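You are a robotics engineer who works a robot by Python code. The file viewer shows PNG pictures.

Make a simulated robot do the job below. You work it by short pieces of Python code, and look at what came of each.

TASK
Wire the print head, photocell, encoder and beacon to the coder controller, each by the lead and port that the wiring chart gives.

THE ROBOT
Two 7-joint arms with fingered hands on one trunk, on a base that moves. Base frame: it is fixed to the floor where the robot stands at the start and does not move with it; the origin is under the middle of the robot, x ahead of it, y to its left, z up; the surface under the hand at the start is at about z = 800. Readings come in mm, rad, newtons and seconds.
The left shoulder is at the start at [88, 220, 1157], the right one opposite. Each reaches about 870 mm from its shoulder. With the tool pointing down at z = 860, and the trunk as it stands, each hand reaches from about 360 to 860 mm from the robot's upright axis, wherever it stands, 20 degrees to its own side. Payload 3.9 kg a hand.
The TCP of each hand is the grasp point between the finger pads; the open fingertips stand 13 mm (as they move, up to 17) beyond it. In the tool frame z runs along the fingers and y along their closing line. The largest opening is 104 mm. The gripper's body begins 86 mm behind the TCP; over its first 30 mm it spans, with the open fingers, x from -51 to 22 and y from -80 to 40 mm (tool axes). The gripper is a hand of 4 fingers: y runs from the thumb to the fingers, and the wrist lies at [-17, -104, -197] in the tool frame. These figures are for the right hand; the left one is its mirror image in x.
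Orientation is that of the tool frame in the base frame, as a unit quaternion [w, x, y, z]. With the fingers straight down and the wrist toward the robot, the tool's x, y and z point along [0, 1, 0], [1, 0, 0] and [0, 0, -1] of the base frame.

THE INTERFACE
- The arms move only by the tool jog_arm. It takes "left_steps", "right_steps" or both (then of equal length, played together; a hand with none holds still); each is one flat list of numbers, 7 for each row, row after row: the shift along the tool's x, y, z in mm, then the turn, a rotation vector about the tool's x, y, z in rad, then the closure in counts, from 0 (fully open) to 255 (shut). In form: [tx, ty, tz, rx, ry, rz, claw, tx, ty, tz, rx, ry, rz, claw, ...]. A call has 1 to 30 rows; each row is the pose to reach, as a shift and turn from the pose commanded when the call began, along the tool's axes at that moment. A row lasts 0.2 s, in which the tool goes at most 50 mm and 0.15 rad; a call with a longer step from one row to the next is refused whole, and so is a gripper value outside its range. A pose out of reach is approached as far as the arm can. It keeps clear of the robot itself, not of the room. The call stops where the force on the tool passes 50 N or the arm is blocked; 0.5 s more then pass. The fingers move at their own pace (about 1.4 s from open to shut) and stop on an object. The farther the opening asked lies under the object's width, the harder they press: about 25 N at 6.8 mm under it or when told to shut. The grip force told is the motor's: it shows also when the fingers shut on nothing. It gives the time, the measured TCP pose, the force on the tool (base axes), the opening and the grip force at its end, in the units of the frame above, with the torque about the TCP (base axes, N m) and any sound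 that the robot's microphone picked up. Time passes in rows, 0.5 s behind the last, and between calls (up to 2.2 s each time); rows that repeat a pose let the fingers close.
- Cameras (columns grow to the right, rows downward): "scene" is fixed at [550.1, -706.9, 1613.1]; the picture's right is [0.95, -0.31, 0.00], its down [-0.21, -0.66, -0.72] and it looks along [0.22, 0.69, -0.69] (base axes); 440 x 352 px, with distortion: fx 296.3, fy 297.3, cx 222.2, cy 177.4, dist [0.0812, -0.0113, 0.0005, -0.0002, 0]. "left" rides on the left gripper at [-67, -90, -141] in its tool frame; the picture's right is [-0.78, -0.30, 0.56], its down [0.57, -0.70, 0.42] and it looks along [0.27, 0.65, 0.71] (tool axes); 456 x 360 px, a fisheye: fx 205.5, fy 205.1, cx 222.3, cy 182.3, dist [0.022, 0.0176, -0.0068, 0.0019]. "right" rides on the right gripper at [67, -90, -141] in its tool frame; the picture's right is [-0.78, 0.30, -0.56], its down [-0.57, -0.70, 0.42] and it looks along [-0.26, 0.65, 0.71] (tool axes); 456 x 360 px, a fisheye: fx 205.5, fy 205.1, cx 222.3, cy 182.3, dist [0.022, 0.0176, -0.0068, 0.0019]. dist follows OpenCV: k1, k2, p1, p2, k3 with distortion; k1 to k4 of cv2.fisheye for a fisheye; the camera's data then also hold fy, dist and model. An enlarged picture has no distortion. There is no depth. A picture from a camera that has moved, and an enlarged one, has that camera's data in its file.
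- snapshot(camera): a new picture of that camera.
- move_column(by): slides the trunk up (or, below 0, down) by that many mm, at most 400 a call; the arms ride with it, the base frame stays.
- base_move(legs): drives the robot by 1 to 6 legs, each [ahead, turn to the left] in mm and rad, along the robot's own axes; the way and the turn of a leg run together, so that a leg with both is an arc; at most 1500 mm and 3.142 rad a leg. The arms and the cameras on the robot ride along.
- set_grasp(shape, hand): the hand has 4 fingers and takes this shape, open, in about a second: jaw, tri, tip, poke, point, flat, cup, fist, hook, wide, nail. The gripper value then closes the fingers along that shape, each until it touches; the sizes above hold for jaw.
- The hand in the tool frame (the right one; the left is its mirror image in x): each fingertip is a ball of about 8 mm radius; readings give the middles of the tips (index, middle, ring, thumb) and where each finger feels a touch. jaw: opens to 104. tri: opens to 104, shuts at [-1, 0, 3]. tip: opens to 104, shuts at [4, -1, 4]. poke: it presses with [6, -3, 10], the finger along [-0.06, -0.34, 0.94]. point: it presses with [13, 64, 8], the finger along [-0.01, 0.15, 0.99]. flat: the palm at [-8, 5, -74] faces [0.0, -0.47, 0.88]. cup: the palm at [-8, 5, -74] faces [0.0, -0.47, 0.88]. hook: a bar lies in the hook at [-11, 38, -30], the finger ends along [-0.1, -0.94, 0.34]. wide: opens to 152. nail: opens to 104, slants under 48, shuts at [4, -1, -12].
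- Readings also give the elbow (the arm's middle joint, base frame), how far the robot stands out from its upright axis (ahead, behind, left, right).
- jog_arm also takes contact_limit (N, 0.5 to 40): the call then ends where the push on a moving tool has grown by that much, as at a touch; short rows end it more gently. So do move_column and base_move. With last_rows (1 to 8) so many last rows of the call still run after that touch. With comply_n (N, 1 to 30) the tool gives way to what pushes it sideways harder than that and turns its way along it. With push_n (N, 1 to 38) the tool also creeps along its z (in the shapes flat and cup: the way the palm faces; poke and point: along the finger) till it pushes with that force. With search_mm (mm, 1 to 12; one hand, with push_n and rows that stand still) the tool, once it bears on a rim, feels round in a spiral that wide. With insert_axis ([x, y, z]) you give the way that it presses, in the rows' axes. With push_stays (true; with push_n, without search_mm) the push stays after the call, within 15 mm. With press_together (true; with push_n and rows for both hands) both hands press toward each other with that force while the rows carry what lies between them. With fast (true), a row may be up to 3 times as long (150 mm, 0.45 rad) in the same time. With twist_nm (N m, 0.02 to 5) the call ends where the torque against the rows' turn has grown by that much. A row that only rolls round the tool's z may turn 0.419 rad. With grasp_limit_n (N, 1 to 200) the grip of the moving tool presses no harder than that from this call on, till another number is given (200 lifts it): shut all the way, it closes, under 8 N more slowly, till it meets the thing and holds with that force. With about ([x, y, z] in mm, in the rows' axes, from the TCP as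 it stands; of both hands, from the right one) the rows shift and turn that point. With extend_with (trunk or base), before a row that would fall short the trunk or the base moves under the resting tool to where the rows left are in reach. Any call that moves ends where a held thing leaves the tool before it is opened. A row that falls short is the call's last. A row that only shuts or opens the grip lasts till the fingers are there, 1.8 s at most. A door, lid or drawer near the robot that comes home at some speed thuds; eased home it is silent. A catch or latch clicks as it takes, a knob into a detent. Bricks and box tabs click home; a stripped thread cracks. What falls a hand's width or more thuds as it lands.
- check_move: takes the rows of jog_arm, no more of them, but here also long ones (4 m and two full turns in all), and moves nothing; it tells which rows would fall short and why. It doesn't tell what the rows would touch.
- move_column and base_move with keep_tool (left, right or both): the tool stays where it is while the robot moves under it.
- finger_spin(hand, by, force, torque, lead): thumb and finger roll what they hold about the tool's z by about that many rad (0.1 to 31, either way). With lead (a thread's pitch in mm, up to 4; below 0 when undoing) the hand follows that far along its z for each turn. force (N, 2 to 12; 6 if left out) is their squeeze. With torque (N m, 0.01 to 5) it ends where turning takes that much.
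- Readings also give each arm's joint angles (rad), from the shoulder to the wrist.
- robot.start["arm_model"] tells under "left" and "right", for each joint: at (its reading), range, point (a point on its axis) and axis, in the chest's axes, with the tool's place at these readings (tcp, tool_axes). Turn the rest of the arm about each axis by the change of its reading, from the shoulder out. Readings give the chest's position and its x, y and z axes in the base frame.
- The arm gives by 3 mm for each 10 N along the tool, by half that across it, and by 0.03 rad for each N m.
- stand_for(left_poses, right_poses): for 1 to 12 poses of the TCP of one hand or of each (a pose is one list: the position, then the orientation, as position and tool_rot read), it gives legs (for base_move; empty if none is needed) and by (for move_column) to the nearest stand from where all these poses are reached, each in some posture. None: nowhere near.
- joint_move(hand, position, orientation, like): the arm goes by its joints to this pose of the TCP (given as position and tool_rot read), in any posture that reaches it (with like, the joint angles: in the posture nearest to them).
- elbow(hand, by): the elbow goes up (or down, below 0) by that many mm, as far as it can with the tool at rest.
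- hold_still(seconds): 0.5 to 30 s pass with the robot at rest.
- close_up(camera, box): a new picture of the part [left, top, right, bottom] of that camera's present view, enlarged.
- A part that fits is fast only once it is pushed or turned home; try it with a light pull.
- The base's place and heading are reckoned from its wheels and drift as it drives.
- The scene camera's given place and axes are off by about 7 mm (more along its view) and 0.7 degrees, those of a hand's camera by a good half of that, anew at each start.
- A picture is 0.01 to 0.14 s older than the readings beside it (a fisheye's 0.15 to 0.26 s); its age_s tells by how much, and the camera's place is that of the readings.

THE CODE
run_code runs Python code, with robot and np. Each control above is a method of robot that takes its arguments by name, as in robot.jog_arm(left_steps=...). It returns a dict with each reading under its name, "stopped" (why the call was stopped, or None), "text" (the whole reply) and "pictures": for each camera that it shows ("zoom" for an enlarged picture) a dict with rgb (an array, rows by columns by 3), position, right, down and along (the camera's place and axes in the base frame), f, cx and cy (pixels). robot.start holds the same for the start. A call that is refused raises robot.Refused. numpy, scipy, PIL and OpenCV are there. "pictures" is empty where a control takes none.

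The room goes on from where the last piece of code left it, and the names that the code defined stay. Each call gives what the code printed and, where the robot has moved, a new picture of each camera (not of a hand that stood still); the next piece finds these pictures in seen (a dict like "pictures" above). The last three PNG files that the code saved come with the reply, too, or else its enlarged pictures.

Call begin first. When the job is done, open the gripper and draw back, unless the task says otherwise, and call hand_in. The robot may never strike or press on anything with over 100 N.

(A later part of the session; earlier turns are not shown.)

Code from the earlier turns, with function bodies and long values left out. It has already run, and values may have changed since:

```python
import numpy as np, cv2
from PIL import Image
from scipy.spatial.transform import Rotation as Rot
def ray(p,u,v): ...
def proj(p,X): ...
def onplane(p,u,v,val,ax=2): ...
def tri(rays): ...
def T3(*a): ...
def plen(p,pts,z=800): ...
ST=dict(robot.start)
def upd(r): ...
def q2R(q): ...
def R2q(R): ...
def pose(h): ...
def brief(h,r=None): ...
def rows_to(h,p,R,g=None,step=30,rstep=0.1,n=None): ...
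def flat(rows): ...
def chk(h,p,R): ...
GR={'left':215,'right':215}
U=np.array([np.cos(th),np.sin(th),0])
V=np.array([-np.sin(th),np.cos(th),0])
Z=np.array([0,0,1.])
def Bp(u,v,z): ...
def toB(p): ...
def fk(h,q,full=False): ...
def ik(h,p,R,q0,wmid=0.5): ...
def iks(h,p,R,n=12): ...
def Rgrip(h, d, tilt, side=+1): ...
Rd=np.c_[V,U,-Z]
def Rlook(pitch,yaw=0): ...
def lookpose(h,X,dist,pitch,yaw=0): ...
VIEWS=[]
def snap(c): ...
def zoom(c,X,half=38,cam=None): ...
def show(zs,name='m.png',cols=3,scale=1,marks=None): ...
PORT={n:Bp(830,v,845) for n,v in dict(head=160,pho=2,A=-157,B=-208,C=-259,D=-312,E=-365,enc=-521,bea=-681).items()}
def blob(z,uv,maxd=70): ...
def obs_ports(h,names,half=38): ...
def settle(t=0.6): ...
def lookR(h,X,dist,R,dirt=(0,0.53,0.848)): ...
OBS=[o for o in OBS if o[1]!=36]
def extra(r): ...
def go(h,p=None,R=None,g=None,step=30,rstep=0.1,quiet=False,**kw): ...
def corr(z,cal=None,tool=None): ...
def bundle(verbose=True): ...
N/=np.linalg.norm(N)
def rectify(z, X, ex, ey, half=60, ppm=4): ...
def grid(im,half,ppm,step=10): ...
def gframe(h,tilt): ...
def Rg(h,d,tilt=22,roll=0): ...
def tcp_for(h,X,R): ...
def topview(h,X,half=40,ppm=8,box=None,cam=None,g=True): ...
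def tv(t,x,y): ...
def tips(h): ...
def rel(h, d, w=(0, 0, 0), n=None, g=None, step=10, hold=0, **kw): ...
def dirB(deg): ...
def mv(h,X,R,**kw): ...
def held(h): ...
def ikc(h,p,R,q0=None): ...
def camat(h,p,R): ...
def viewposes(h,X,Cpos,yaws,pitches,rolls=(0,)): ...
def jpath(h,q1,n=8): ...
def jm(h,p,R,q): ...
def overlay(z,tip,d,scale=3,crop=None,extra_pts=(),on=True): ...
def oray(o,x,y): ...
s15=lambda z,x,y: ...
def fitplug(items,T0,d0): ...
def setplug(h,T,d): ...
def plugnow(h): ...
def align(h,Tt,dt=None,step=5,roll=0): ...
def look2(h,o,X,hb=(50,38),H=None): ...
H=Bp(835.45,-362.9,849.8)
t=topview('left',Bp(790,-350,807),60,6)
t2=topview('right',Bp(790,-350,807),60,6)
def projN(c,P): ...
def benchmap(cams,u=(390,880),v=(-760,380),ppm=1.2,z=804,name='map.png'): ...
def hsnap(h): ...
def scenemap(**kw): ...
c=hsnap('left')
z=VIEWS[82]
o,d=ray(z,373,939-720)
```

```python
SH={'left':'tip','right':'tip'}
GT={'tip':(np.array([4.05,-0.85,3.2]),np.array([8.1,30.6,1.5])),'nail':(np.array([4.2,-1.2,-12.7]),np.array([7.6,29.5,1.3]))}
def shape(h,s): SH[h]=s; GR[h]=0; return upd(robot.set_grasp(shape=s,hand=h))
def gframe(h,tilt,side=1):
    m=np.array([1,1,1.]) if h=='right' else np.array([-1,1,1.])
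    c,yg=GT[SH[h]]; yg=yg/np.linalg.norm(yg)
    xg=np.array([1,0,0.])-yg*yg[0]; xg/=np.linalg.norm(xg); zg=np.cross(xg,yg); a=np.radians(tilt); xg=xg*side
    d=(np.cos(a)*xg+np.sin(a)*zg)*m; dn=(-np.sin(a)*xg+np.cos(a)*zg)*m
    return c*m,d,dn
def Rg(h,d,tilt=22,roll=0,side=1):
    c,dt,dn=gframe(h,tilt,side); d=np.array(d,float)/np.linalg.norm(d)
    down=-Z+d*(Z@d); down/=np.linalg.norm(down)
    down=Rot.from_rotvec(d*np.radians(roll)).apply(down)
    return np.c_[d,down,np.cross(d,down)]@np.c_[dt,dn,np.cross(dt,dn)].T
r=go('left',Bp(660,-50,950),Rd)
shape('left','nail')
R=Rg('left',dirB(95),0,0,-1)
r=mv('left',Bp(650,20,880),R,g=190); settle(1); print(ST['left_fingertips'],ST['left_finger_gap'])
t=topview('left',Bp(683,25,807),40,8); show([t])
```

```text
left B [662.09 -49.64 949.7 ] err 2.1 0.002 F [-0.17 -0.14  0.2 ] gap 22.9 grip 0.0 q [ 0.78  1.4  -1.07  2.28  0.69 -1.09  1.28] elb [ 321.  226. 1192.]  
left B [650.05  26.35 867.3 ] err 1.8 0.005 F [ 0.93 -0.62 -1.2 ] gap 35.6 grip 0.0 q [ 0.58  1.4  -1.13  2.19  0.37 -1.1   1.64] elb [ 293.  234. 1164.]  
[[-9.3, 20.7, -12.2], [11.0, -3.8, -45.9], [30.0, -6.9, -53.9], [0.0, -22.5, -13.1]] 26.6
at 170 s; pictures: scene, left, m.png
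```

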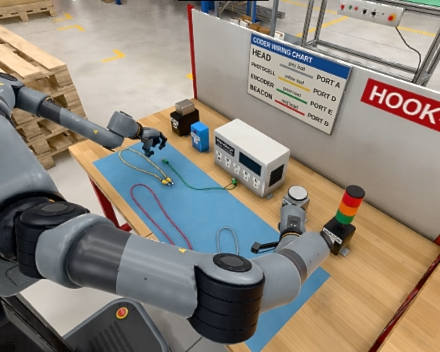

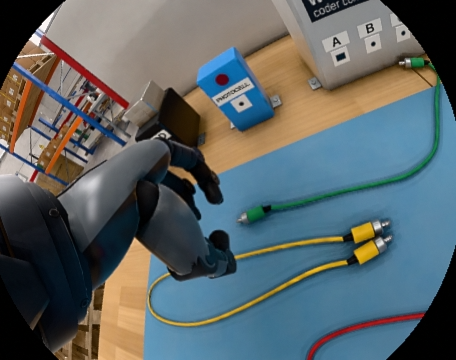

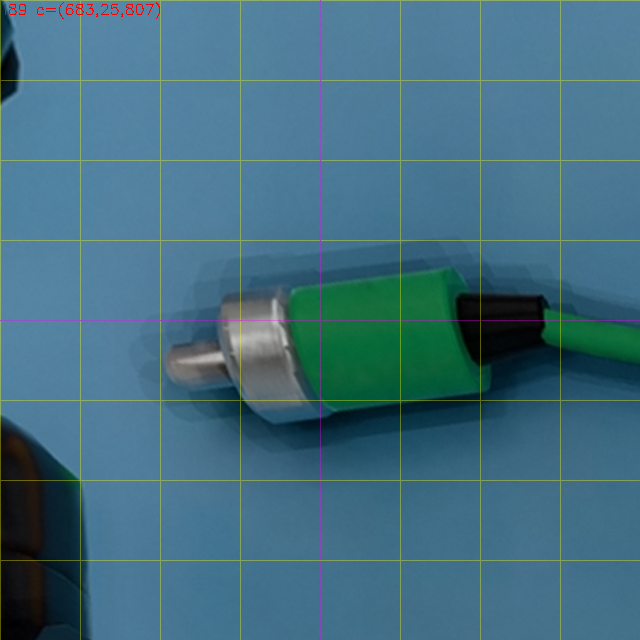

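```python
tip=tv(t,166,365); rear=tv(t,470,328); d=tip-rear; print(np.linalg.norm(d)); d/=np.linalg.norm(d); G=rear+10*d
R=Rg('left',d,0,0,-1); G[2]=830; r=mv('left',G,R,g=192); print(toB(G))
vp=viewposes('right',G-20*Z,Bp(640,-340,930),[60,75,90],[35,50])
```

```text
38.28042090938921
left B [680.46  21.15 816.8 ] err 0.8 0.005 F [ 0.2 -0.3  0. ] gap 26.6 grip 0.1 q [ 0.6   1.22 -1.19  1.97  0.3  -1.08  1.66] elb [ 321.  211. 1122.]  
[680.79  16.18 830.  ]
0 60 35 0 tcp [ 775. -240.  866.] [ 97. 123.] [ 1.38  0.73 -1.85  1.17 -2.33 -0.44 -2.32] m 0.53
1 75 35 0 tcp [ 745. -208.  866.] [142. 150.] [ 1.44  0.63 -1.91  1.08 -2.53 -0.64 -2.14] m 0.33
2 75 50 0 tcp [ 748. -197.  908.] [110. 195.] [ 1.35  0.65 -1.83  1.04 -2.36 -0.83 -2.32] m 0.50
3 90 50 0 tcp [ 707. -174.  908.] [154. 225.] [ 1.42  0.53 -1.94  0.93 -2.44 -1.06 -2.22] m 0.43
at 171 s; pictures: scene, left
```

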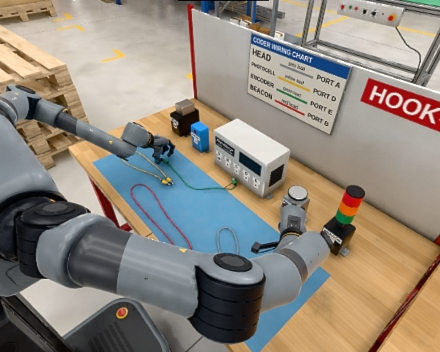

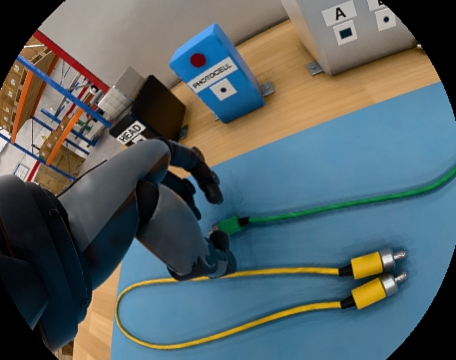

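```python
vp=viewposes('right',G-20*Z,Bp(650,-320,900),[85],[55]); p,Ro,q=vp[0]; print(chk('right',p,Ro)); 
r=go('right',Bp(720,-450,930),Rlook(45,60)); r=go('right',p,Ro)
r=rel('left',-Z*12,step=6)
r=rel('left',-Z*14,step=1,contact_limit=3); settle(); print(ST['left_mean force'],[toB(x) for x in tips('left')])
def profile(o,h,half=35,ppm=9):
    p,R=pose(h); c,dt,dn=gframe(h,0); C=p+R@c; z=zoom(o,C,38); e=np.cross(R@dt,R@dn)
    if e@z['right']<0: e=-e
    return {'rgb':grid(rectify(z,C,e,-R@dn,half,ppm),half,ppm),'id':z['id']}
a=profile('right','left'); show([a])
```

```text
0 85 55 0 tcp [ 731. -159.  893.] [133. 217.] [ 1.29  0.43 -1.81  0.74 -2.46 -1.08 -2.23] m 0.40
every row is in reach
right fingertips at the last pose, as now bent (base frame): [[722.0, 154.0, 907.0], [758.0, 107.0, 916.0], [779.0, 105.0, 918.0], [739.0, 131.0, 872.0]]
right B [ 720.9  -451.07  930.5 ] err 1.5 0.004 F [-0.71 -0.89 -0.7 ] gap 26.5 grip 0.0 q [ 1.21  1.34 -1.71  1.46 -2.55 -0.8  -2.26] elb [ 382. -719. 1226.]  
right B [ 729.72 -158.37  893.6 ] err 2.0 0.009 F [-0.49 -1.64 -0.4 ] gap 26.5 grip 0.0 q [ 1.27  0.44 -1.77  0.74 -2.49 -1.07 -2.23] elb [ 496. -513. 1136.]  
left B [680.09  21.31 805.4 ] F [ 1.01 -0.43 -1.7 ] gap 26.6 grip 0.1  
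left B [679.79  20.35 795.7 ] F [-0.34 -0.29  1.6 ] gap 26.5 grip 0.1 stopped in row 12 (left hand): the force on the tool changed by as much as was asked; the commanded pose now lies on the row's line, as far along as the tool got ["stopped in row 12 (left hand): the force on the tool changed by as much as was asked; the commanded pose now lies on the row's line, as far along as the tool got"]
[-0.07, -0.01, 1.7] [array([701.87,  19.52, 808.47]), array([658.7 ,  11.33, 807.07])]
at 180 s; pictures: scene, right, left, m.png
```

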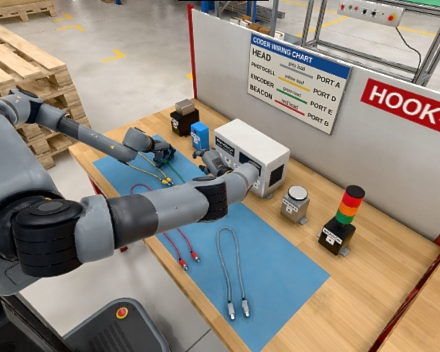

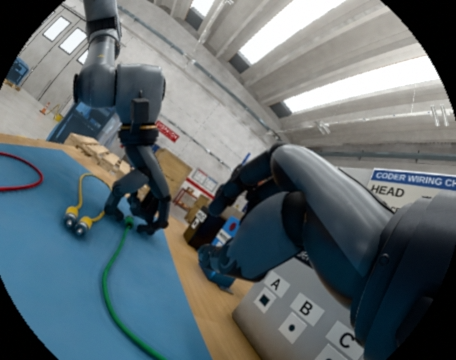

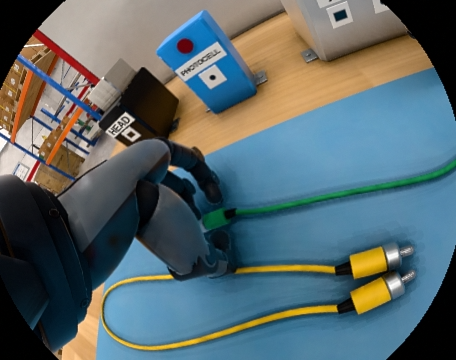

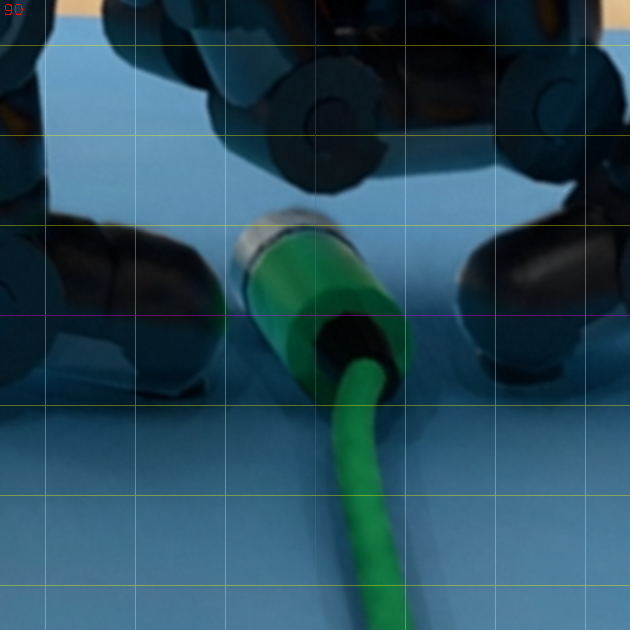

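```python
def fi(h): print('   tips',ST[h+'_fingertips'][0],ST[h+'_fingertips'][3],'touch',ST.get(h+'_touch'))
r=rel('left',[0,0,0],n=1,g=255,hold=3,grasp_limit_n=5,push_n=3); fi('left'); a=profile('right','left')
r=rel('left',[0,0,0],n=1,g=255,hold=3,grasp_limit_n=12); fi('left')
r=rel('left',Z*16,step=4,hold=2); fi('left'); b=profile('right','left')
r=rel('left',[0,0,0],n=1,g=255,hold=4,grasp_limit_n=22); fi('left'); settle(1); print(ST['left_grip_force']); c=profile('right','left')
z=zoom('left',held('left'),45)
show([a,b,c,z],cols=2)
```

```text
left B [679.85  20.76 795.9 ] F [-0.49 -0.88  2.7 ] gap 8.3 grip 5.5  
   tips [-7.9, 8.6, -12.1] [0.1, -16.2, -14.1] touch [[-5.8, 2.8, -12.2], None, None, [-1.1, -11.0, -11.0]]
left B [679.27  20.68 795.9 ] F [-0.59 -1.38  3.5 ] gap 7.0 grip 12.2  
   tips [-7.9, 8.6, -12.1] [0.3, -15.1, -14.1] touch [[-6.1, 2.9, -11.7], None, None, [-2.2, -9.5, -11.4]]
left B [680.08  20.77 811.1 ] F [-0.59  0.14 -0.3 ] gap 6.1 grip 12.2  
   tips [-7.9, 8.6, -12.1] [1.0, -14.7, -12.8] touch [[-5.9, 1.8, -11.1], None, None, [-1.1, -8.9, -12.4]]
left B [680.26  20.69 810.9 ] F [ 1.06  0.2  -0.1 ] gap 5.1 grip 22.2  
   tips [-8.6, 6.7, -12.2] [1.6, -13.9, -14.2] touch [[-5.8, 2.7, -12.1], None, None, [0.5, -9.3, -12.8]]
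21.7
at 187 s; pictures: scene, left, m.png
```

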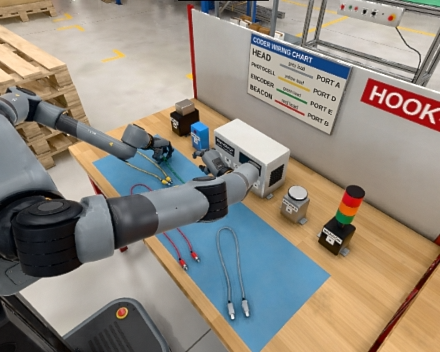

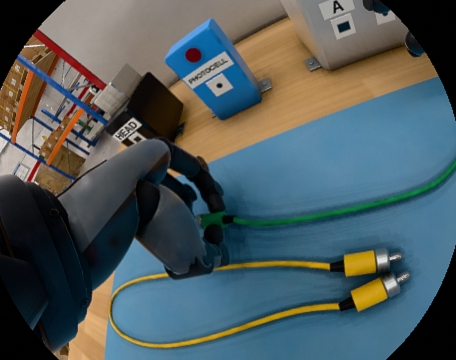

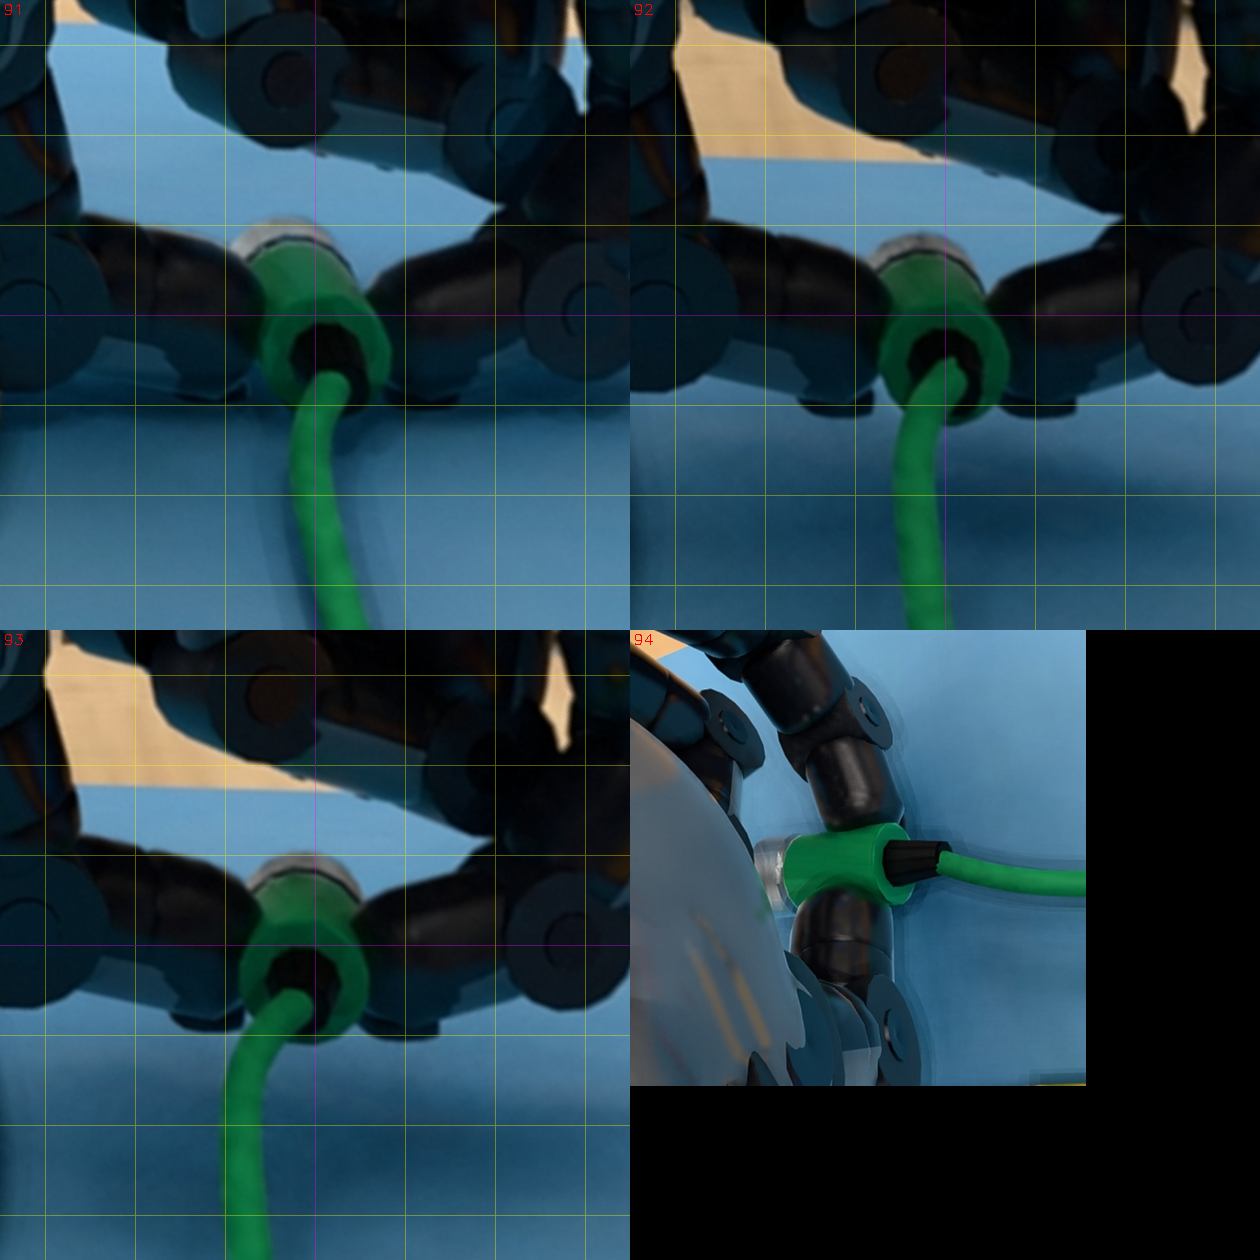

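```python
r=go('right',Bp(720,-450,960),Rlook(45,60)); r=go('right',Bp(700,-700,1000),Rlook(35,35))
r=rel('left',[0,0,0],n=1,g=255,hold=1,grasp_limit_n=14)
r=mv('left',Bp(690,120,835),Rg('left',dirB(95),0,0,-1),step=10); settle()
scenemap(v=(-500,380))
```

```text
right B [ 719.51 -449.49  961.2 ] err 1.4 0.004 F [-0.56 -0.3   0.1 ] gap 26.5 grip 0.2 q [ 1.41  1.36 -1.93  1.49 -2.43 -0.82 -2.29] elb [ 385. -715. 1263.]  
right B [ 700.63 -701.43  999.4 ] err 1.7 0.002 F [ 0.32  0.74 -0.9 ] gap 26.5 grip 0.1 q [ 1.51  1.79 -2.01  1.47 -2.71 -0.74 -1.93] elb [ 275. -756. 1299.]  
left B [680.22  20.6  810.9 ] F [-0.24  0.21 -0.3 ] gap 5.1 grip 14.7  
left B [690.54 126.17 822.6 ] err 1.7 0.007 F [ 0.  0. -1.] gap 5.1 grip 14.5 q [ 0.52  1.38 -1.13  1.86  0.4  -0.8   1.52] elb [ 286.  231. 1159.]  
Traceback (most recent call last):
  File "code45", line 5, in <module>
    scenemap(v=(-500,380))
    ~~~~~~~~^^^^^^^^^^^^^^
  File "code40", line 27, in scenemap
    c=hsnap('scene'); benchmap([c]+[zoom('scene',Bp(620,v,800),hb,c) for v,hb in[(-600,80),(-300,70),(0,60),(200,50)]],**kw)
                      ~~~~~~~~^^^^^^^^^^^^^^^^^^^^^^^^^^^^^^^^^^^^^^^^^^^^^^^^^^^^^^^^^^^^^^^^^^^^^^^^^^^^^^^^^^^^^^^^^^^^^^
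  File "code40", line 20, in benchmap
    x=int((v[1]-a)*ppm); out[::4,x]=(255,255,0); cv2.putText(out,str(a),(x+2,10),0,0.4,(255,0,0),1)
                         ~~~^^^^^^^
IndexError: index 1056 is out of bounds for axis 1 with size 1056
at 196 s; pictures: scene, right, left, 323_zoom.png, 324_zoom.png, 325_zoom.png
```

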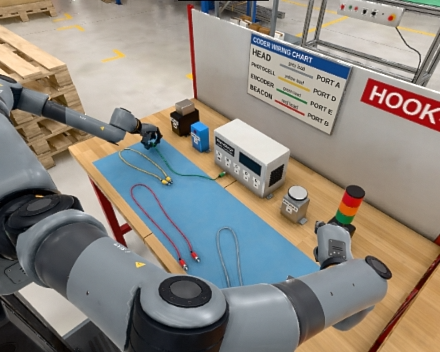

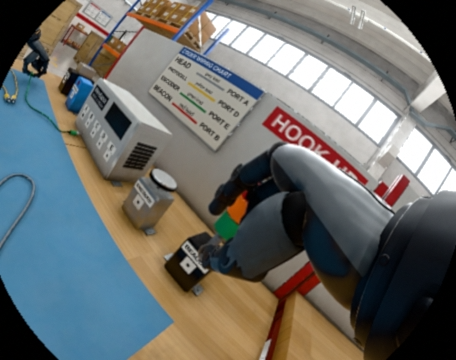

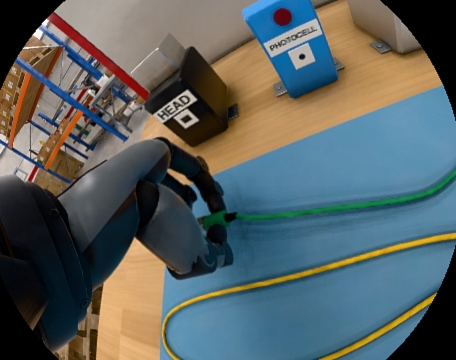

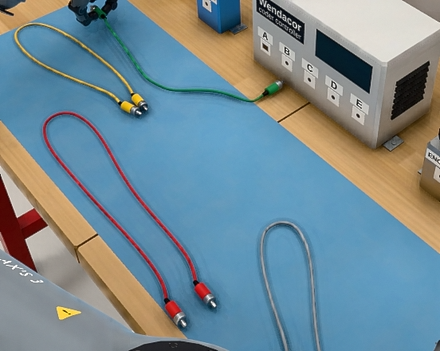

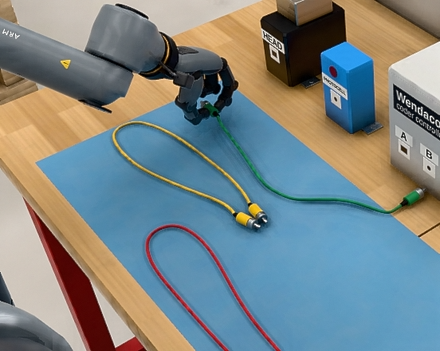

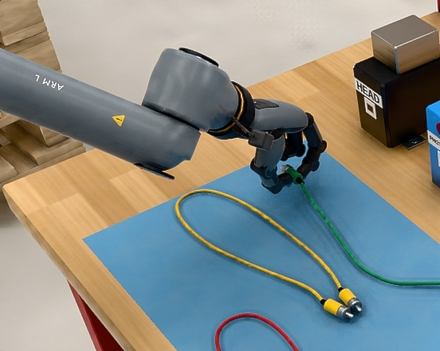

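```python
import inspect
def benchmap(cams,u=(390,880),v=(-760,380),ppm=1.2,z=804,name='map.png'):
    us=np.arange(u[1],u[0],-1/ppm); vs=np.arange(v[1],v[0],-1/ppm)
    P=us[:,None,None]*U+vs[None,:,None]*V+z*Z; out=np.zeros(P.shape[:2]+(3,),np.uint8)
    for c in cams:
        y=corr(c); mu,mv_=projN(y,P); Hh,W=c['rgb'].shape[:2]; ok=(mu>0)&(mu<W-1)&(mv_>0)&(mv_<Hh-1)
        im=cv2.remap(np.ascontiguousarray(c['rgb']),mu.astype(np.float32),mv_.astype(np.float32),cv2.INTER_CUBIC); out[ok]=im[ok]
    for a in range(int(np.ceil(u[0]/100))*100,u[1],100):
        y=min(int((u[1]-a)*ppm),out.shape[0]-1); out[y,::4]=(255,255,0); cv2.putText(out,str(a),(2,y-2),0,0.4,(255,0,0),1)
    for a in range(int(np.ceil(v[0]/100))*100,v[1],100):
        x=min(int((v[1]-a)*ppm),out.shape[1]-1); out[::4,x]=(255,255,0); cv2.putText(out,str(a),(x+2,10),0,0.4,(255,0,0),1)
    Image.fromarray(out).save(name)
r=mv('left',Bp(700,215,840),Rg('left',dirB(95),0,0,-1),step=10); settle()
scenemap()
```

```text
left B [701.29 220.79 827.  ] err 1.7 0.003 F [ 1.13 -0.16  0.4 ] gap 5.0 grip 14.2 q [ 0.55  1.46 -1.15  1.67  0.57 -0.56  1.34] elb [ 281.  239. 1179.]
at 199 s; pictures: scene, left, map.png
```

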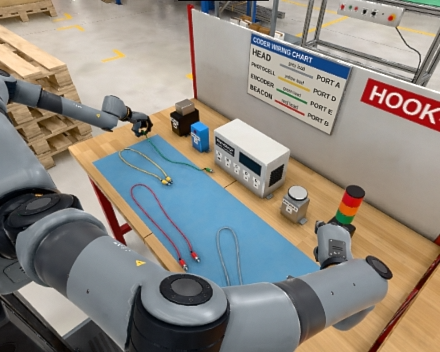

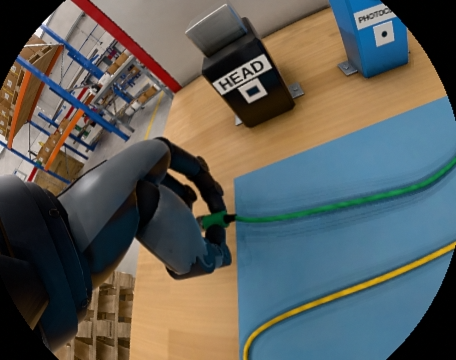

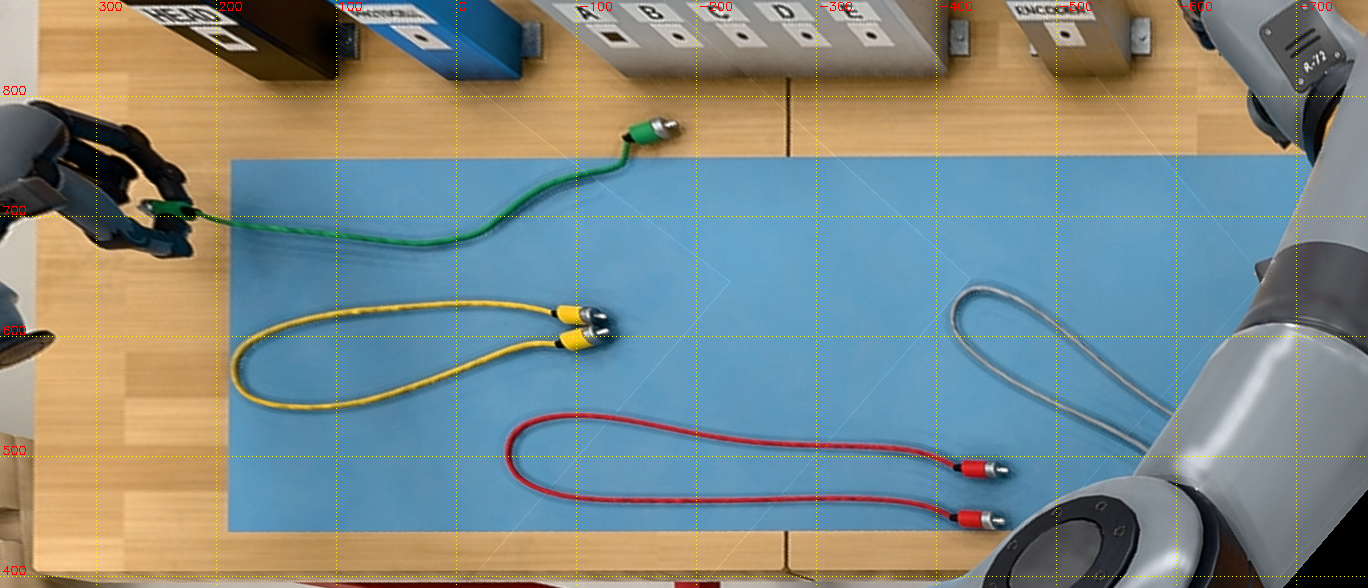

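```python
for X,yaw in [(Bp(705,80,900),60),(Bp(690,-100,920),20),(Bp(680,-300,890),0)]:
    R=Rg('left',dirB(yaw),0,0,-1); r=mv('left',X,R,step=15,rstep=0.07)
    if not r['ok']: break
settle(); scenemap()
R=Rg('left',dirB(0),0,0,-1); print(chk('left',tcp_for('left',Bp(700,-450,812),R),R))
```

```text
left B [708.03  80.92 888.1 ] err 2.8 0.003 F [ 0.38 -0.38 -0.2 ] gap 5.0 grip 14.2 q [ 0.81  1.52 -1.28  1.92  0.95 -0.46  0.7 ] elb [ 296.  234. 1222.]  
left B [694.29 -98.37 907.7 ] err 0.8 0.003 F [-0.17 -0.14 -0.6 ] gap 5.1 grip 13.7 q [ 1.07  1.28 -1.33  1.95  1.52 -0.58 -0.13] elb [ 371.  199. 1210.]  
left B [ 684.28 -300.68  877.1 ] err 0.3 0.002 F [0.   0.76 0.4 ] gap 5.1 grip 14.2 q [ 1.19  0.75 -1.39  1.7   1.48 -0.65 -0.22] elb [ 466.   82. 1162.]  
every row is in reach
left fingertips at the last pose, as now bent (base frame): [[823.0, -147.0, 812.0], [831.0, -126.0, 858.0], [844.0, -112.0, 863.0], [816.0, -123.0, 812.0]]
at 209 s; pictures: scene, left, map.png
```

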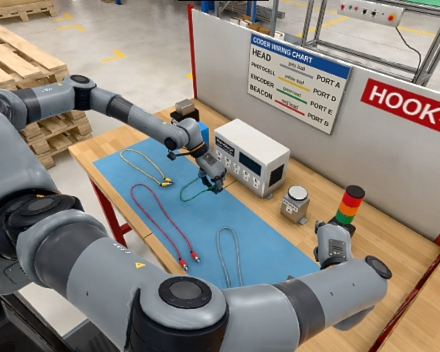

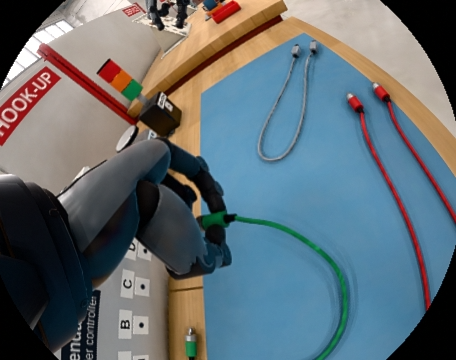

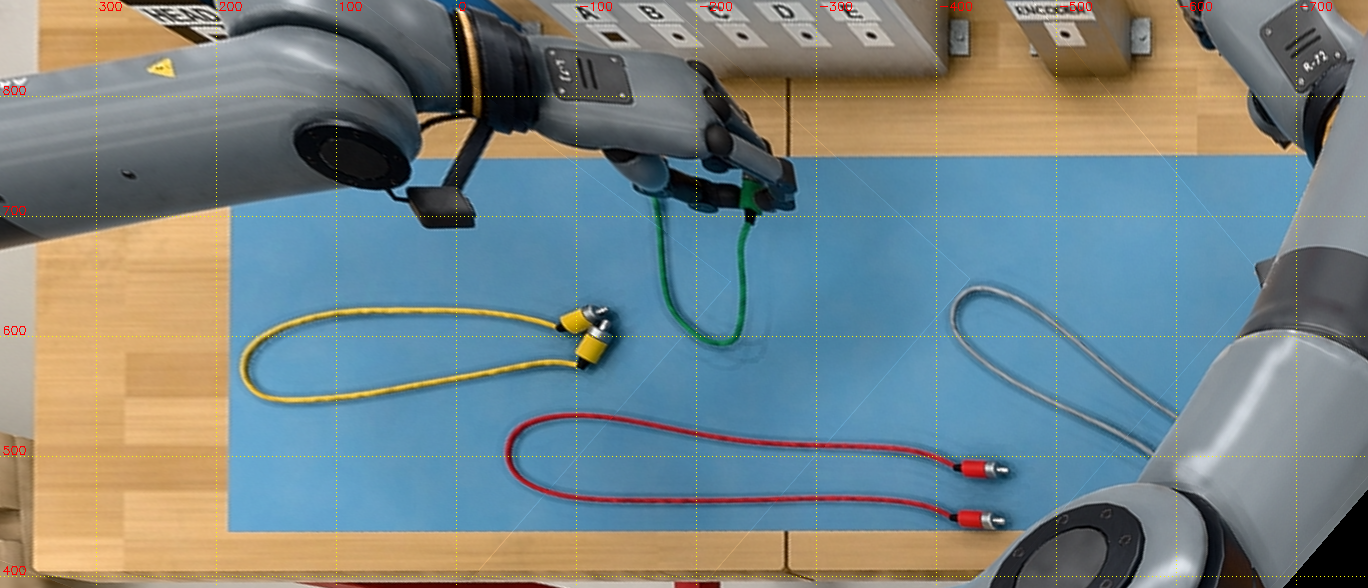

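```python
def putdown(h,X,R,g=192):
    Y=X.copy(); Y[2]=825; r=mv(h,Y,R,step=12,rstep=0.07)
    if not r['ok']: return r
    r=rel(h,-Z*10,step=5); r=rel(h,-Z*12,step=1,contact_limit=2.5)
    r=rel(h,[0,0,0],n=1,g=g,hold=2); r=rel(h,Z*50,step=10); return r
R=Rg('left',dirB(-15),0,0,-1); X=Bp(705,-470,812); print(chk('left',tcp_for('left',X,R),R))
r=mv('left',Bp(695,-400,850),R,step=15)
putdown('left',X,R)
r=go('left',Bp(660,-200,950),Rlook(10,-40)); settle(); scenemap()
```

```text
left hand would fall short: row 2 (row 2: the arm is stretched; short by 6.0 mm and 0.0 rad; the last pose is in reach with the trunk moved by -50.0 mm; with extend_with the robot looks for a place from which the rows are in reach)
left fingertips at the last pose, as now bent (base frame): [[833.0, -164.0, 812.0], [846.0, -145.0, 858.0], [862.0, -135.0, 863.0], [832.0, -139.0, 812.0]]
left B [ 698.13 -402.14  839.3 ] err 2.2 0.005 F [ 0.07 -1.12 -0.8 ] gap 5.2 grip 14.0 q [ 1.23  0.3  -1.32  1.16  1.74 -0.81 -0.73] elb [ 486.  -41. 1129.]  
left B [ 707.2  -471.09  810.3 ] err 2.9 0.006 F [-0.37 -0.6   0.7 ] gap 5.2 grip 14.3 q [ 1.28 -0.25 -0.97  0.34  1.6  -0.93 -1.07] elb [ 445. -186. 1127.]  
left B [ 708.98 -471.53  809.5 ] F [0.43 0.25 0.  ] gap 5.2 grip 13.9  ['left hand out of reach, approached as far as the arm can: row 1 (row 1: the arm is stretched; short by 5.0 mm and 0.0 rad)']
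left B [ 706.43 -468.58  802.8 ] F [ 0.83 -0.35 -0.2 ] gap 5.2 grip 14.1  ['left hand out of reach, approached as far as the arm can: row 9 (row 9: the arm is stretched; short by 3.0 mm and 0.0 rad)']
left B [ 706.51 -468.4   802.8 ] F [-0.74  0.32  0.2 ] gap 26.1 grip 0.0  
left B [ 705.56 -469.84  851.7 ] F [-0.47 -0.34  0.3 ] gap 25.9 grip 0.1  
left B [ 661.71 -198.75  949.9 ] err 2.1 0.005 F [-0.46 -0.56  0.5 ] gap 25.9 grip 0.1 q [ 0.81  1.13 -1.1   2.21  0.68 -0.78  0.74] elb [ 367.  189. 1145.]
at 222 s; pictures: scene, left, map.png
```

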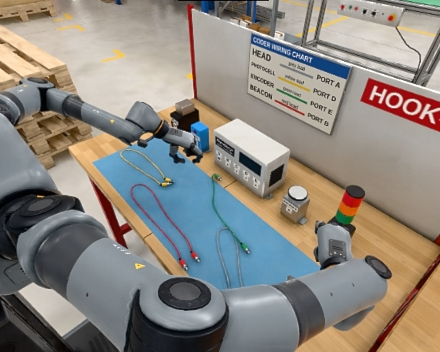

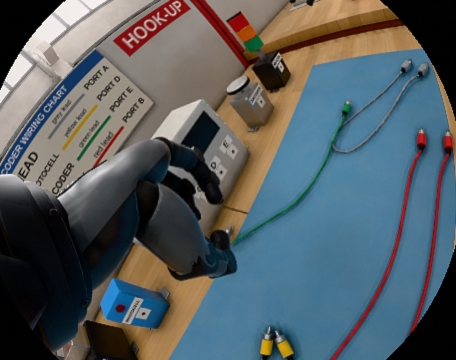

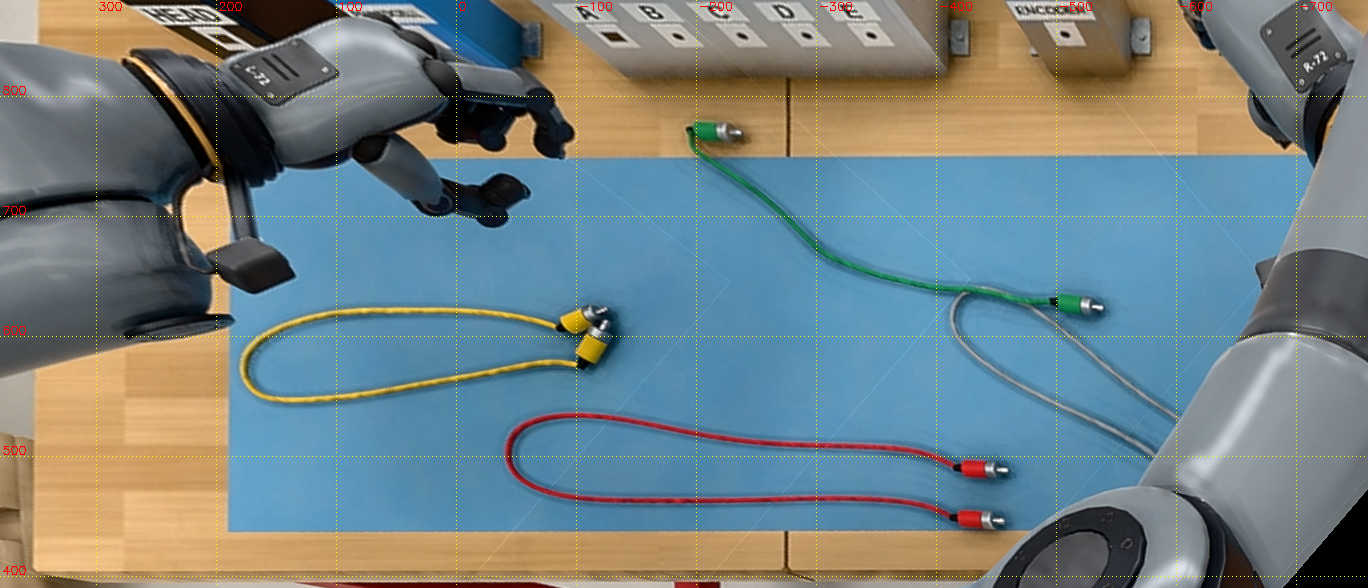

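```python
SH['right']='nail'
for X,yaw,roll in [(Bp(640,-520,808),-90,0),(Bp(700,-520,850),-45,0),(Bp(815,-518,851),0,0),(Bp(815,-518,851),0,25)]:
    R=Rg('right',dirB(yaw),12,roll); print(yaw,roll); iks('right',tcp_for('right',X,R),R,10)
print(ST['right_joint angles'])
```

```text
-90 0
   [ 1.19 -0.37  1.63  1.23  1.6   1.9  -0.36] margin 0.03 elbow [ 443.5  -355.76 1088.28]
   [ 1.19  0.74 -1.72  0.82 -1.13  1.66  0.56] margin 0.35 elbow [ 474.07 -600.7  1150.46]
   [ 1.29  0.77 -1.73  1.2   2.08 -1.57 -2.25] margin 0.44 elbow [ 481.41 -599.45 1180.66]
   [ 1.02  0.72 -1.31  0.8  -1.48  1.79  0.59] margin 0.21 elbow [ 459.16 -606.4  1116.26]
-45 0
   [ 0.85 -0.35  0.82  1.26  1.81  1.97 -0.98] margin 0.04 elbow [ 409.18 -371.6  1031.96]
   [ 1.37  0.66 -1.81  0.85 -1.45  1.71 -0.01] margin 0.30 elbow [ 495.55 -565.42 1189.5 ]
   [ 0.96 -0.37  0.91  0.86 -1.28 -1.89  2.55] margin 0.03 elbow [ 422.12 -360.64 1053.81]
   [ 1.19  0.72 -1.45  1.28  1.48 -1.87 -2.77] margin 0.14 elbow [ 478.43 -592.44 1152.9 ]
0 0
   [ 0.88 -0.08  0.19  0.67 -0.75 -1.63  2.09] margin 0.32 elbow [ 441.86 -424.76 1044.84]
   [ 1.23  0.59 -1.56  1.05  1.08 -1.6   2.73] margin 0.27 elbow [ 489.98 -555.43 1148.11]
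   [ 0.82 -0.04  0.37  1.    2.27  1.69 -1.39] margin 0.32 elbow [ 435.88 -446.91 1031.63]
   [ 0.84  0.09 -0.26  0.75 -0.29 -1.73  2.21] margin 0.28 elbow [ 444.03 -464.05 1038.99]
   [ 1.37  0.52 -1.72  0.63 -1.86  1.47 -0.75] margin 0.54 elbow [ 502.7  -527.67 1178.07]
0 25
   [ 1.15  0.74 -1.21  0.77 -1.88  1.39 -0.95] margin 0.61 elbow [ 474.98 -600.81 1153.97]
   [ 0.87 -0.1   0.78  1.1   2.41  1.66 -1.64] margin 0.31 elbow [ 438.38 -438.95 1036.31]
   [ 1.14 -0.24  1.16  0.78 -1.12 -1.44  1.72] margin 0.16 elbow [ 459.54 -386.87 1090.5 ]
   [ 0.79  0.15 -0.05  0.94 -0.   -1.73  2.06] margin 0.28 elbow [ 438.39 -489.92 1031.16]
   [ 1.32  0.76 -1.64  0.76 -1.52  1.26 -0.93] margin 0.72 elbow [ 485.18 -593.41 1187.99]
[1.482, 1.794, -1.979, 1.473, -2.719, -0.735, -1.923]
at 222 s; pictures: none, as the robot has not moved
```

```python
R=Rg('right',dirB(-60),12); p=tcp_for('right',Bp(590,-540,980),R)
q,e,m=ik('right',p,R,np.array([1.4,0.9,-1.8,1.2,-1.4,1.7,0.1])); print(q,e,m); jpath('right',q)
```

```text
[ 1.7   1.14 -1.98  1.55 -1.17  1.75  0.39] 0.0008863546421070471 0.2606344252145003
  tcp [ 701. -702. 1000.] cam [ 536. -736. 1063.] wrist [ 548. -830. 1100.] elb [ 274. -757. 1298.]
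  tcp [ 761. -685. 1004.] cam [ 606. -679. 1095.] wrist [ 582. -778. 1100.] elb [ 301. -751. 1296.]
  tcp [ 800. -671.  997.] cam [ 673. -645. 1122.] wrist [ 611. -724. 1104.] elb [ 327. -742. 1296.]
  tcp [ 812. -655.  977.] cam [ 725. -631. 1133.] wrist [ 634. -669. 1111.] elb [ 352. -730. 1296.]
  tcp [ 793. -634.  949.] cam [ 752. -623. 1124.] wrist [ 651. -614. 1120.] elb [ 376. -715. 1298.]
  tcp [ 743. -605.  928.] cam [ 748. -610. 1108.] wrist [ 663. -560. 1132.] elb [ 399. -698. 1300.]
  tcp [ 670. -571.  930.] cam [ 720. -586. 1102.] wrist [ 670. -508. 1144.] elb [ 419. -679. 1302.]
  tcp [ 589. -539.  967.] cam [ 684. -551. 1119.] wrist [ 673. -457. 1157.] elb [ 437. -658. 1305.]
at 222 s; pictures: none, as the robot has not moved
```

```python
r=go('right',Bp(590,-600,1010),Rlook(30,35)); jpath('right',q)
```

```text
right B [ 589.34 -598.35 1012.3 ] err 2.9 0.005 F [-0.28  0.12  0.  ] gap 26.5 grip 0.1 q [ 1.08  2.2  -1.5   2.17 -2.81 -0.41 -1.86] elb [ 167. -744. 1334.]  
  tcp [ 589. -597. 1011.] cam [ 428. -627. 1088.] wrist [ 443. -719. 1129.] elb [ 166. -743. 1335.]
  tcp [ 648. -601. 1004.] cam [ 502. -595. 1110.] wrist [ 479. -693. 1116.] elb [ 204. -755. 1315.]
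  tcp [ 689. -604.  984.] cam [ 579. -585. 1125.] wrist [ 515. -662. 1110.] elb [ 245. -759. 1300.]
  tcp [ 709. -602.  954.] cam [ 644. -589. 1122.] wrist [ 551. -627. 1110.] elb [ 288. -754. 1290.]
  tcp [ 704. -593.  926.] cam [ 686. -595. 1106.] wrist [ 585. -588. 1115.] elb [ 331. -741. 1286.]
  tcp [ 677. -578.  912.] cam [ 701. -592. 1090.] wrist [ 618. -547. 1125.] elb [ 371. -720. 1287.]
  tcp [ 634. -559.  923.] cam [ 696. -578. 1091.] wrist [ 647. -502. 1139.] elb [ 407. -691. 1293.]
  tcp [ 589. -537.  966.] cam [ 684. -550. 1118.] wrist [ 673. -456. 1156.] elb [ 437. -656. 1304.]
at 223 s; pictures: scene, right
```

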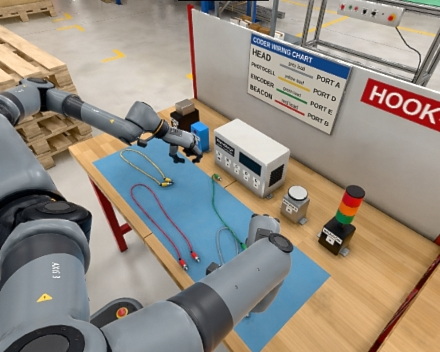

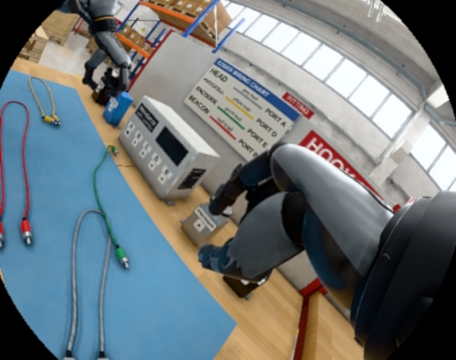

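```python
r=jm('right',p,R,q)
r=go('left',Bp(640,-200,950),Rlook(20,-15)); settle(1)
OBS0=list(OBS); OBS=[]; zs=obs_ports('left',['B','C','D','E']); before=list(OBS); OBS=[]
r=upd(robot.base_move(legs=[[60,0]])); print(r['robot x, y, heading'],r['stopped'],extra(r)); settle(1)
zs=obs_ports('left',['B','C','D','E']); after=list(OBS); OBS=OBS0
for lst in(before,after):
    for n,i,u,v in lst:
        o,d=ray(corr(VIEWS[i]),u,v); X=o+d*((PORT[n]-o)@N)/(d@N); print(n,toB(X-PORT[n]),end=' ')
    print()
```

```text
right B [ 588.04 -539.7   967.1 ] q [ 1.68  1.15 -1.94  1.55 -1.19  1.76  0.4 ]  
left B [ 639.93 -199.31  951.2 ] err 1.4 0.006 F [-0.16  1.16 -0.7 ] gap 25.9 grip 0.1 q [ 0.55  0.97 -1.07  2.31 -0.02 -1.14  1.28] elb [ 338.  172. 1072.]  
B 111 [225.07 231.52 261.  ] [225.95 224.16]
C 112 [218.39 239.4  268.  ] [220.75 229.85]
D 113 [207.9  247.26 245.  ] [212.88 237.06]
E 114 [199.08 258.04 205.  ] [205.91 246.74]
[276.1, -164.4, 0.424] None []
B 115 [217.13 220.9  319.  ] [221.35 218.64]
C 116 [209.2  229.22 333.  ] [216.32 224.9 ]
D 117 [199.84 240.47 281.  ] [209.98 234.56]
E 118 [189.41 253.38 221.  ] [201.68 245.72]
B [-0.01  0.78 -0.98] C [-0.01  0.79 -1.27] D [-0.01  0.9  -0.87] E [-0.01  1.16 -0.84] 
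B [-0.    0.18  0.45] C [-0.    0.36  0.59] D [-0.    0.71  0.92] E [-0.01  1.25  1.05]
at 231 s; pictures: scene, right, left, 375_zoom.png, 376_zoom.png, 377_zoom.png
```

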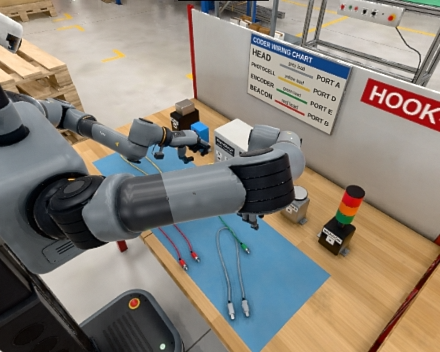

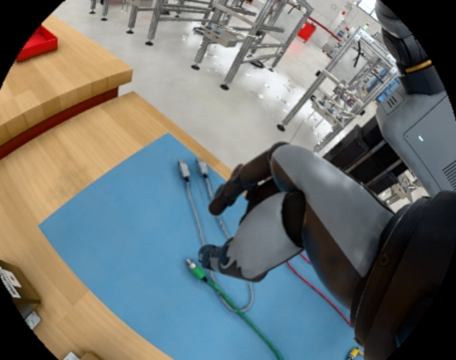

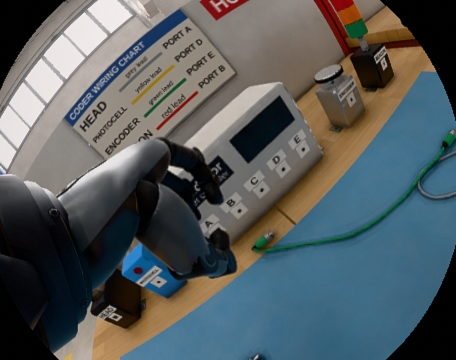

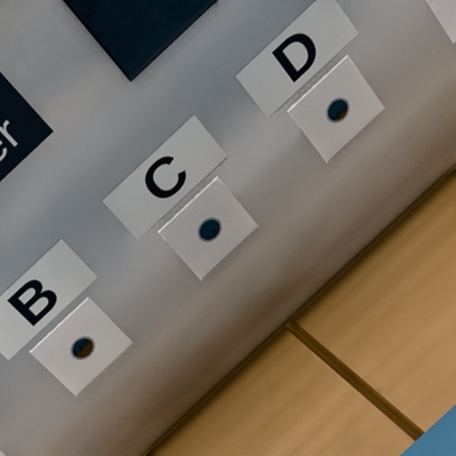

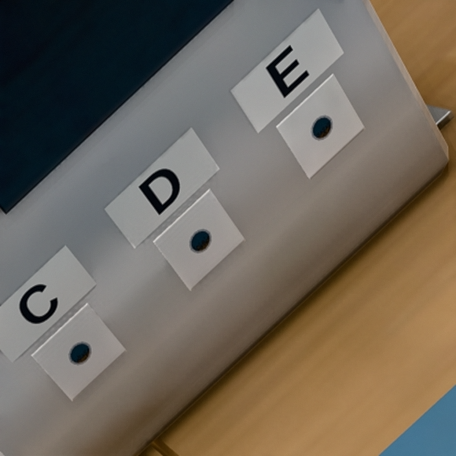

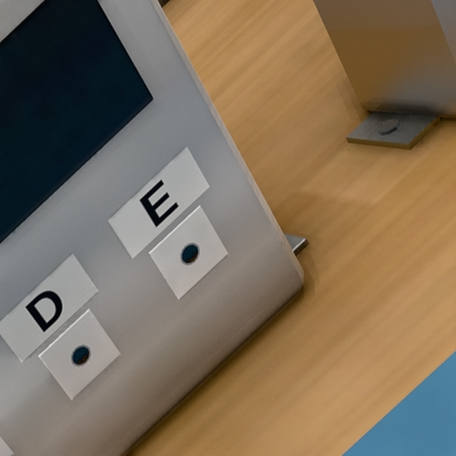

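```python
r=go('left',Bp(660,-120,980),Rlook(20,-15))
shape('right','nail')
R=Rg('right',dirB(-92),12); r=mv('right',Bp(640,-490,880),R,g=192); settle(1); print(ST['right_fingertips'],ST['right_finger_gap'])
t=topview('right',Bp(640,-520,807),45,8); show([t])
```

```text
left B [ 660.22 -120.75  980.5 ] err 0.9 0.006 F [-0.98  0.75  0.3 ] gap 25.9 grip 0.1 q [-0.14  0.3  -0.43  2.5  -0.01 -1.26  0.27] elb [236.  35. 931.]  
right B [ 639.77 -486.03  864.4 ] err 3.2 0.010 F [0.22 0.01 0.  ] gap 30.8 grip 0.1 q [ 1.42  0.98 -1.92  1.35 -0.96  1.53  0.81] elb [ 524. -639. 1230.]  
[[9.0, 19.6, -12.4], [-11.3, -5.1, -44.8], [-29.8, -7.2, -52.7], [1.0, -21.6, -13.0]] 26.5
at 237 s; pictures: scene, right, left, m.png
```

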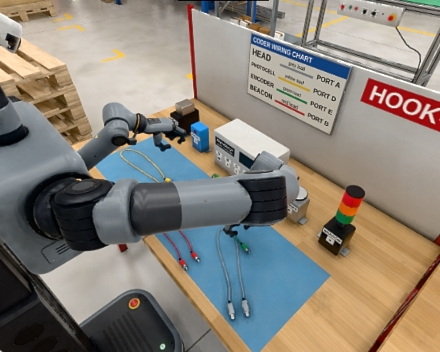

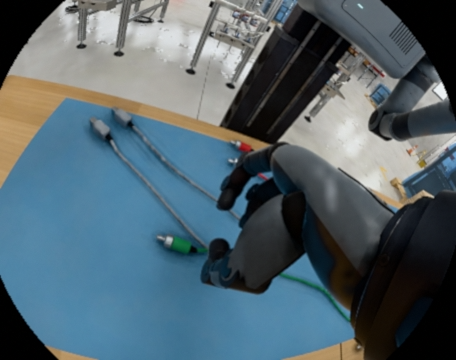

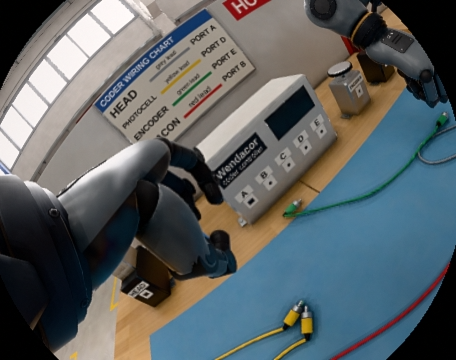

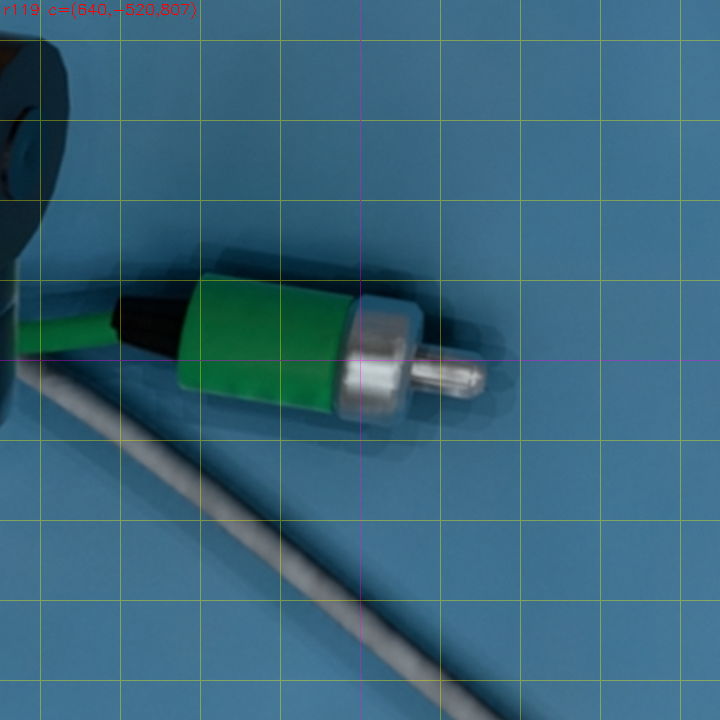

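```python
tip=tv(t,487,377); rear=tv(t,190,331); d=tip-rear; print(np.linalg.norm(d)); d/=np.linalg.norm(d); G=rear+10*d
R=Rg('right',d,12); G[2]=828; r=mv('right',G,R,g=198); settle(); print(toB(G),toB(held('right')))
e=G-held('right'); e[2]=-10; r=rel('right',e,step=5)
r=rel('right',-Z*12,step=1,contact_limit=2.5); settle(); print(ST['right_mean force'],[toB(x) for x in tips('right')])
z=zoom('right',held('right'),45); show([z],scale=1.5)
```

```text
37.56764731787184
right B [ 641.98 -505.48  816.8 ] err 2.5 0.007 F [-0.55 -0.53  0.2 ] gap 22.4 grip 0.0 q [ 1.31  0.96 -1.92  1.23 -0.93  1.45  0.78] elb [ 518. -645. 1203.]  
[ 642.09 -508.63  828.  ] [ 642.68 -507.67  830.08]
right B [ 642.65 -507.73  806.4 ] F [0.35 0.07 0.4 ] gap 23.1 grip 0.0  
right B [ 641.87 -506.52  795.  ] F [ 0.63 -0.05  1.5 ] gap 23.0 grip 0.0 stopped in row 12 (right hand): the force on the tool changed by as much as was asked; the commanded pose now lies on the row's line, as far along as the tool got ["stopped in row 12 (right hand): the force on the tool changed by as much as was asked; the commanded pose now lies on the row's line, as far along as the tool got"]
[0.16, 0.3, 1.1] [array([ 622.92, -505.  ,  808.24]), array([ 660.5 , -512.83,  807.7 ])]
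at 245 s; pictures: scene, right, m.png
```

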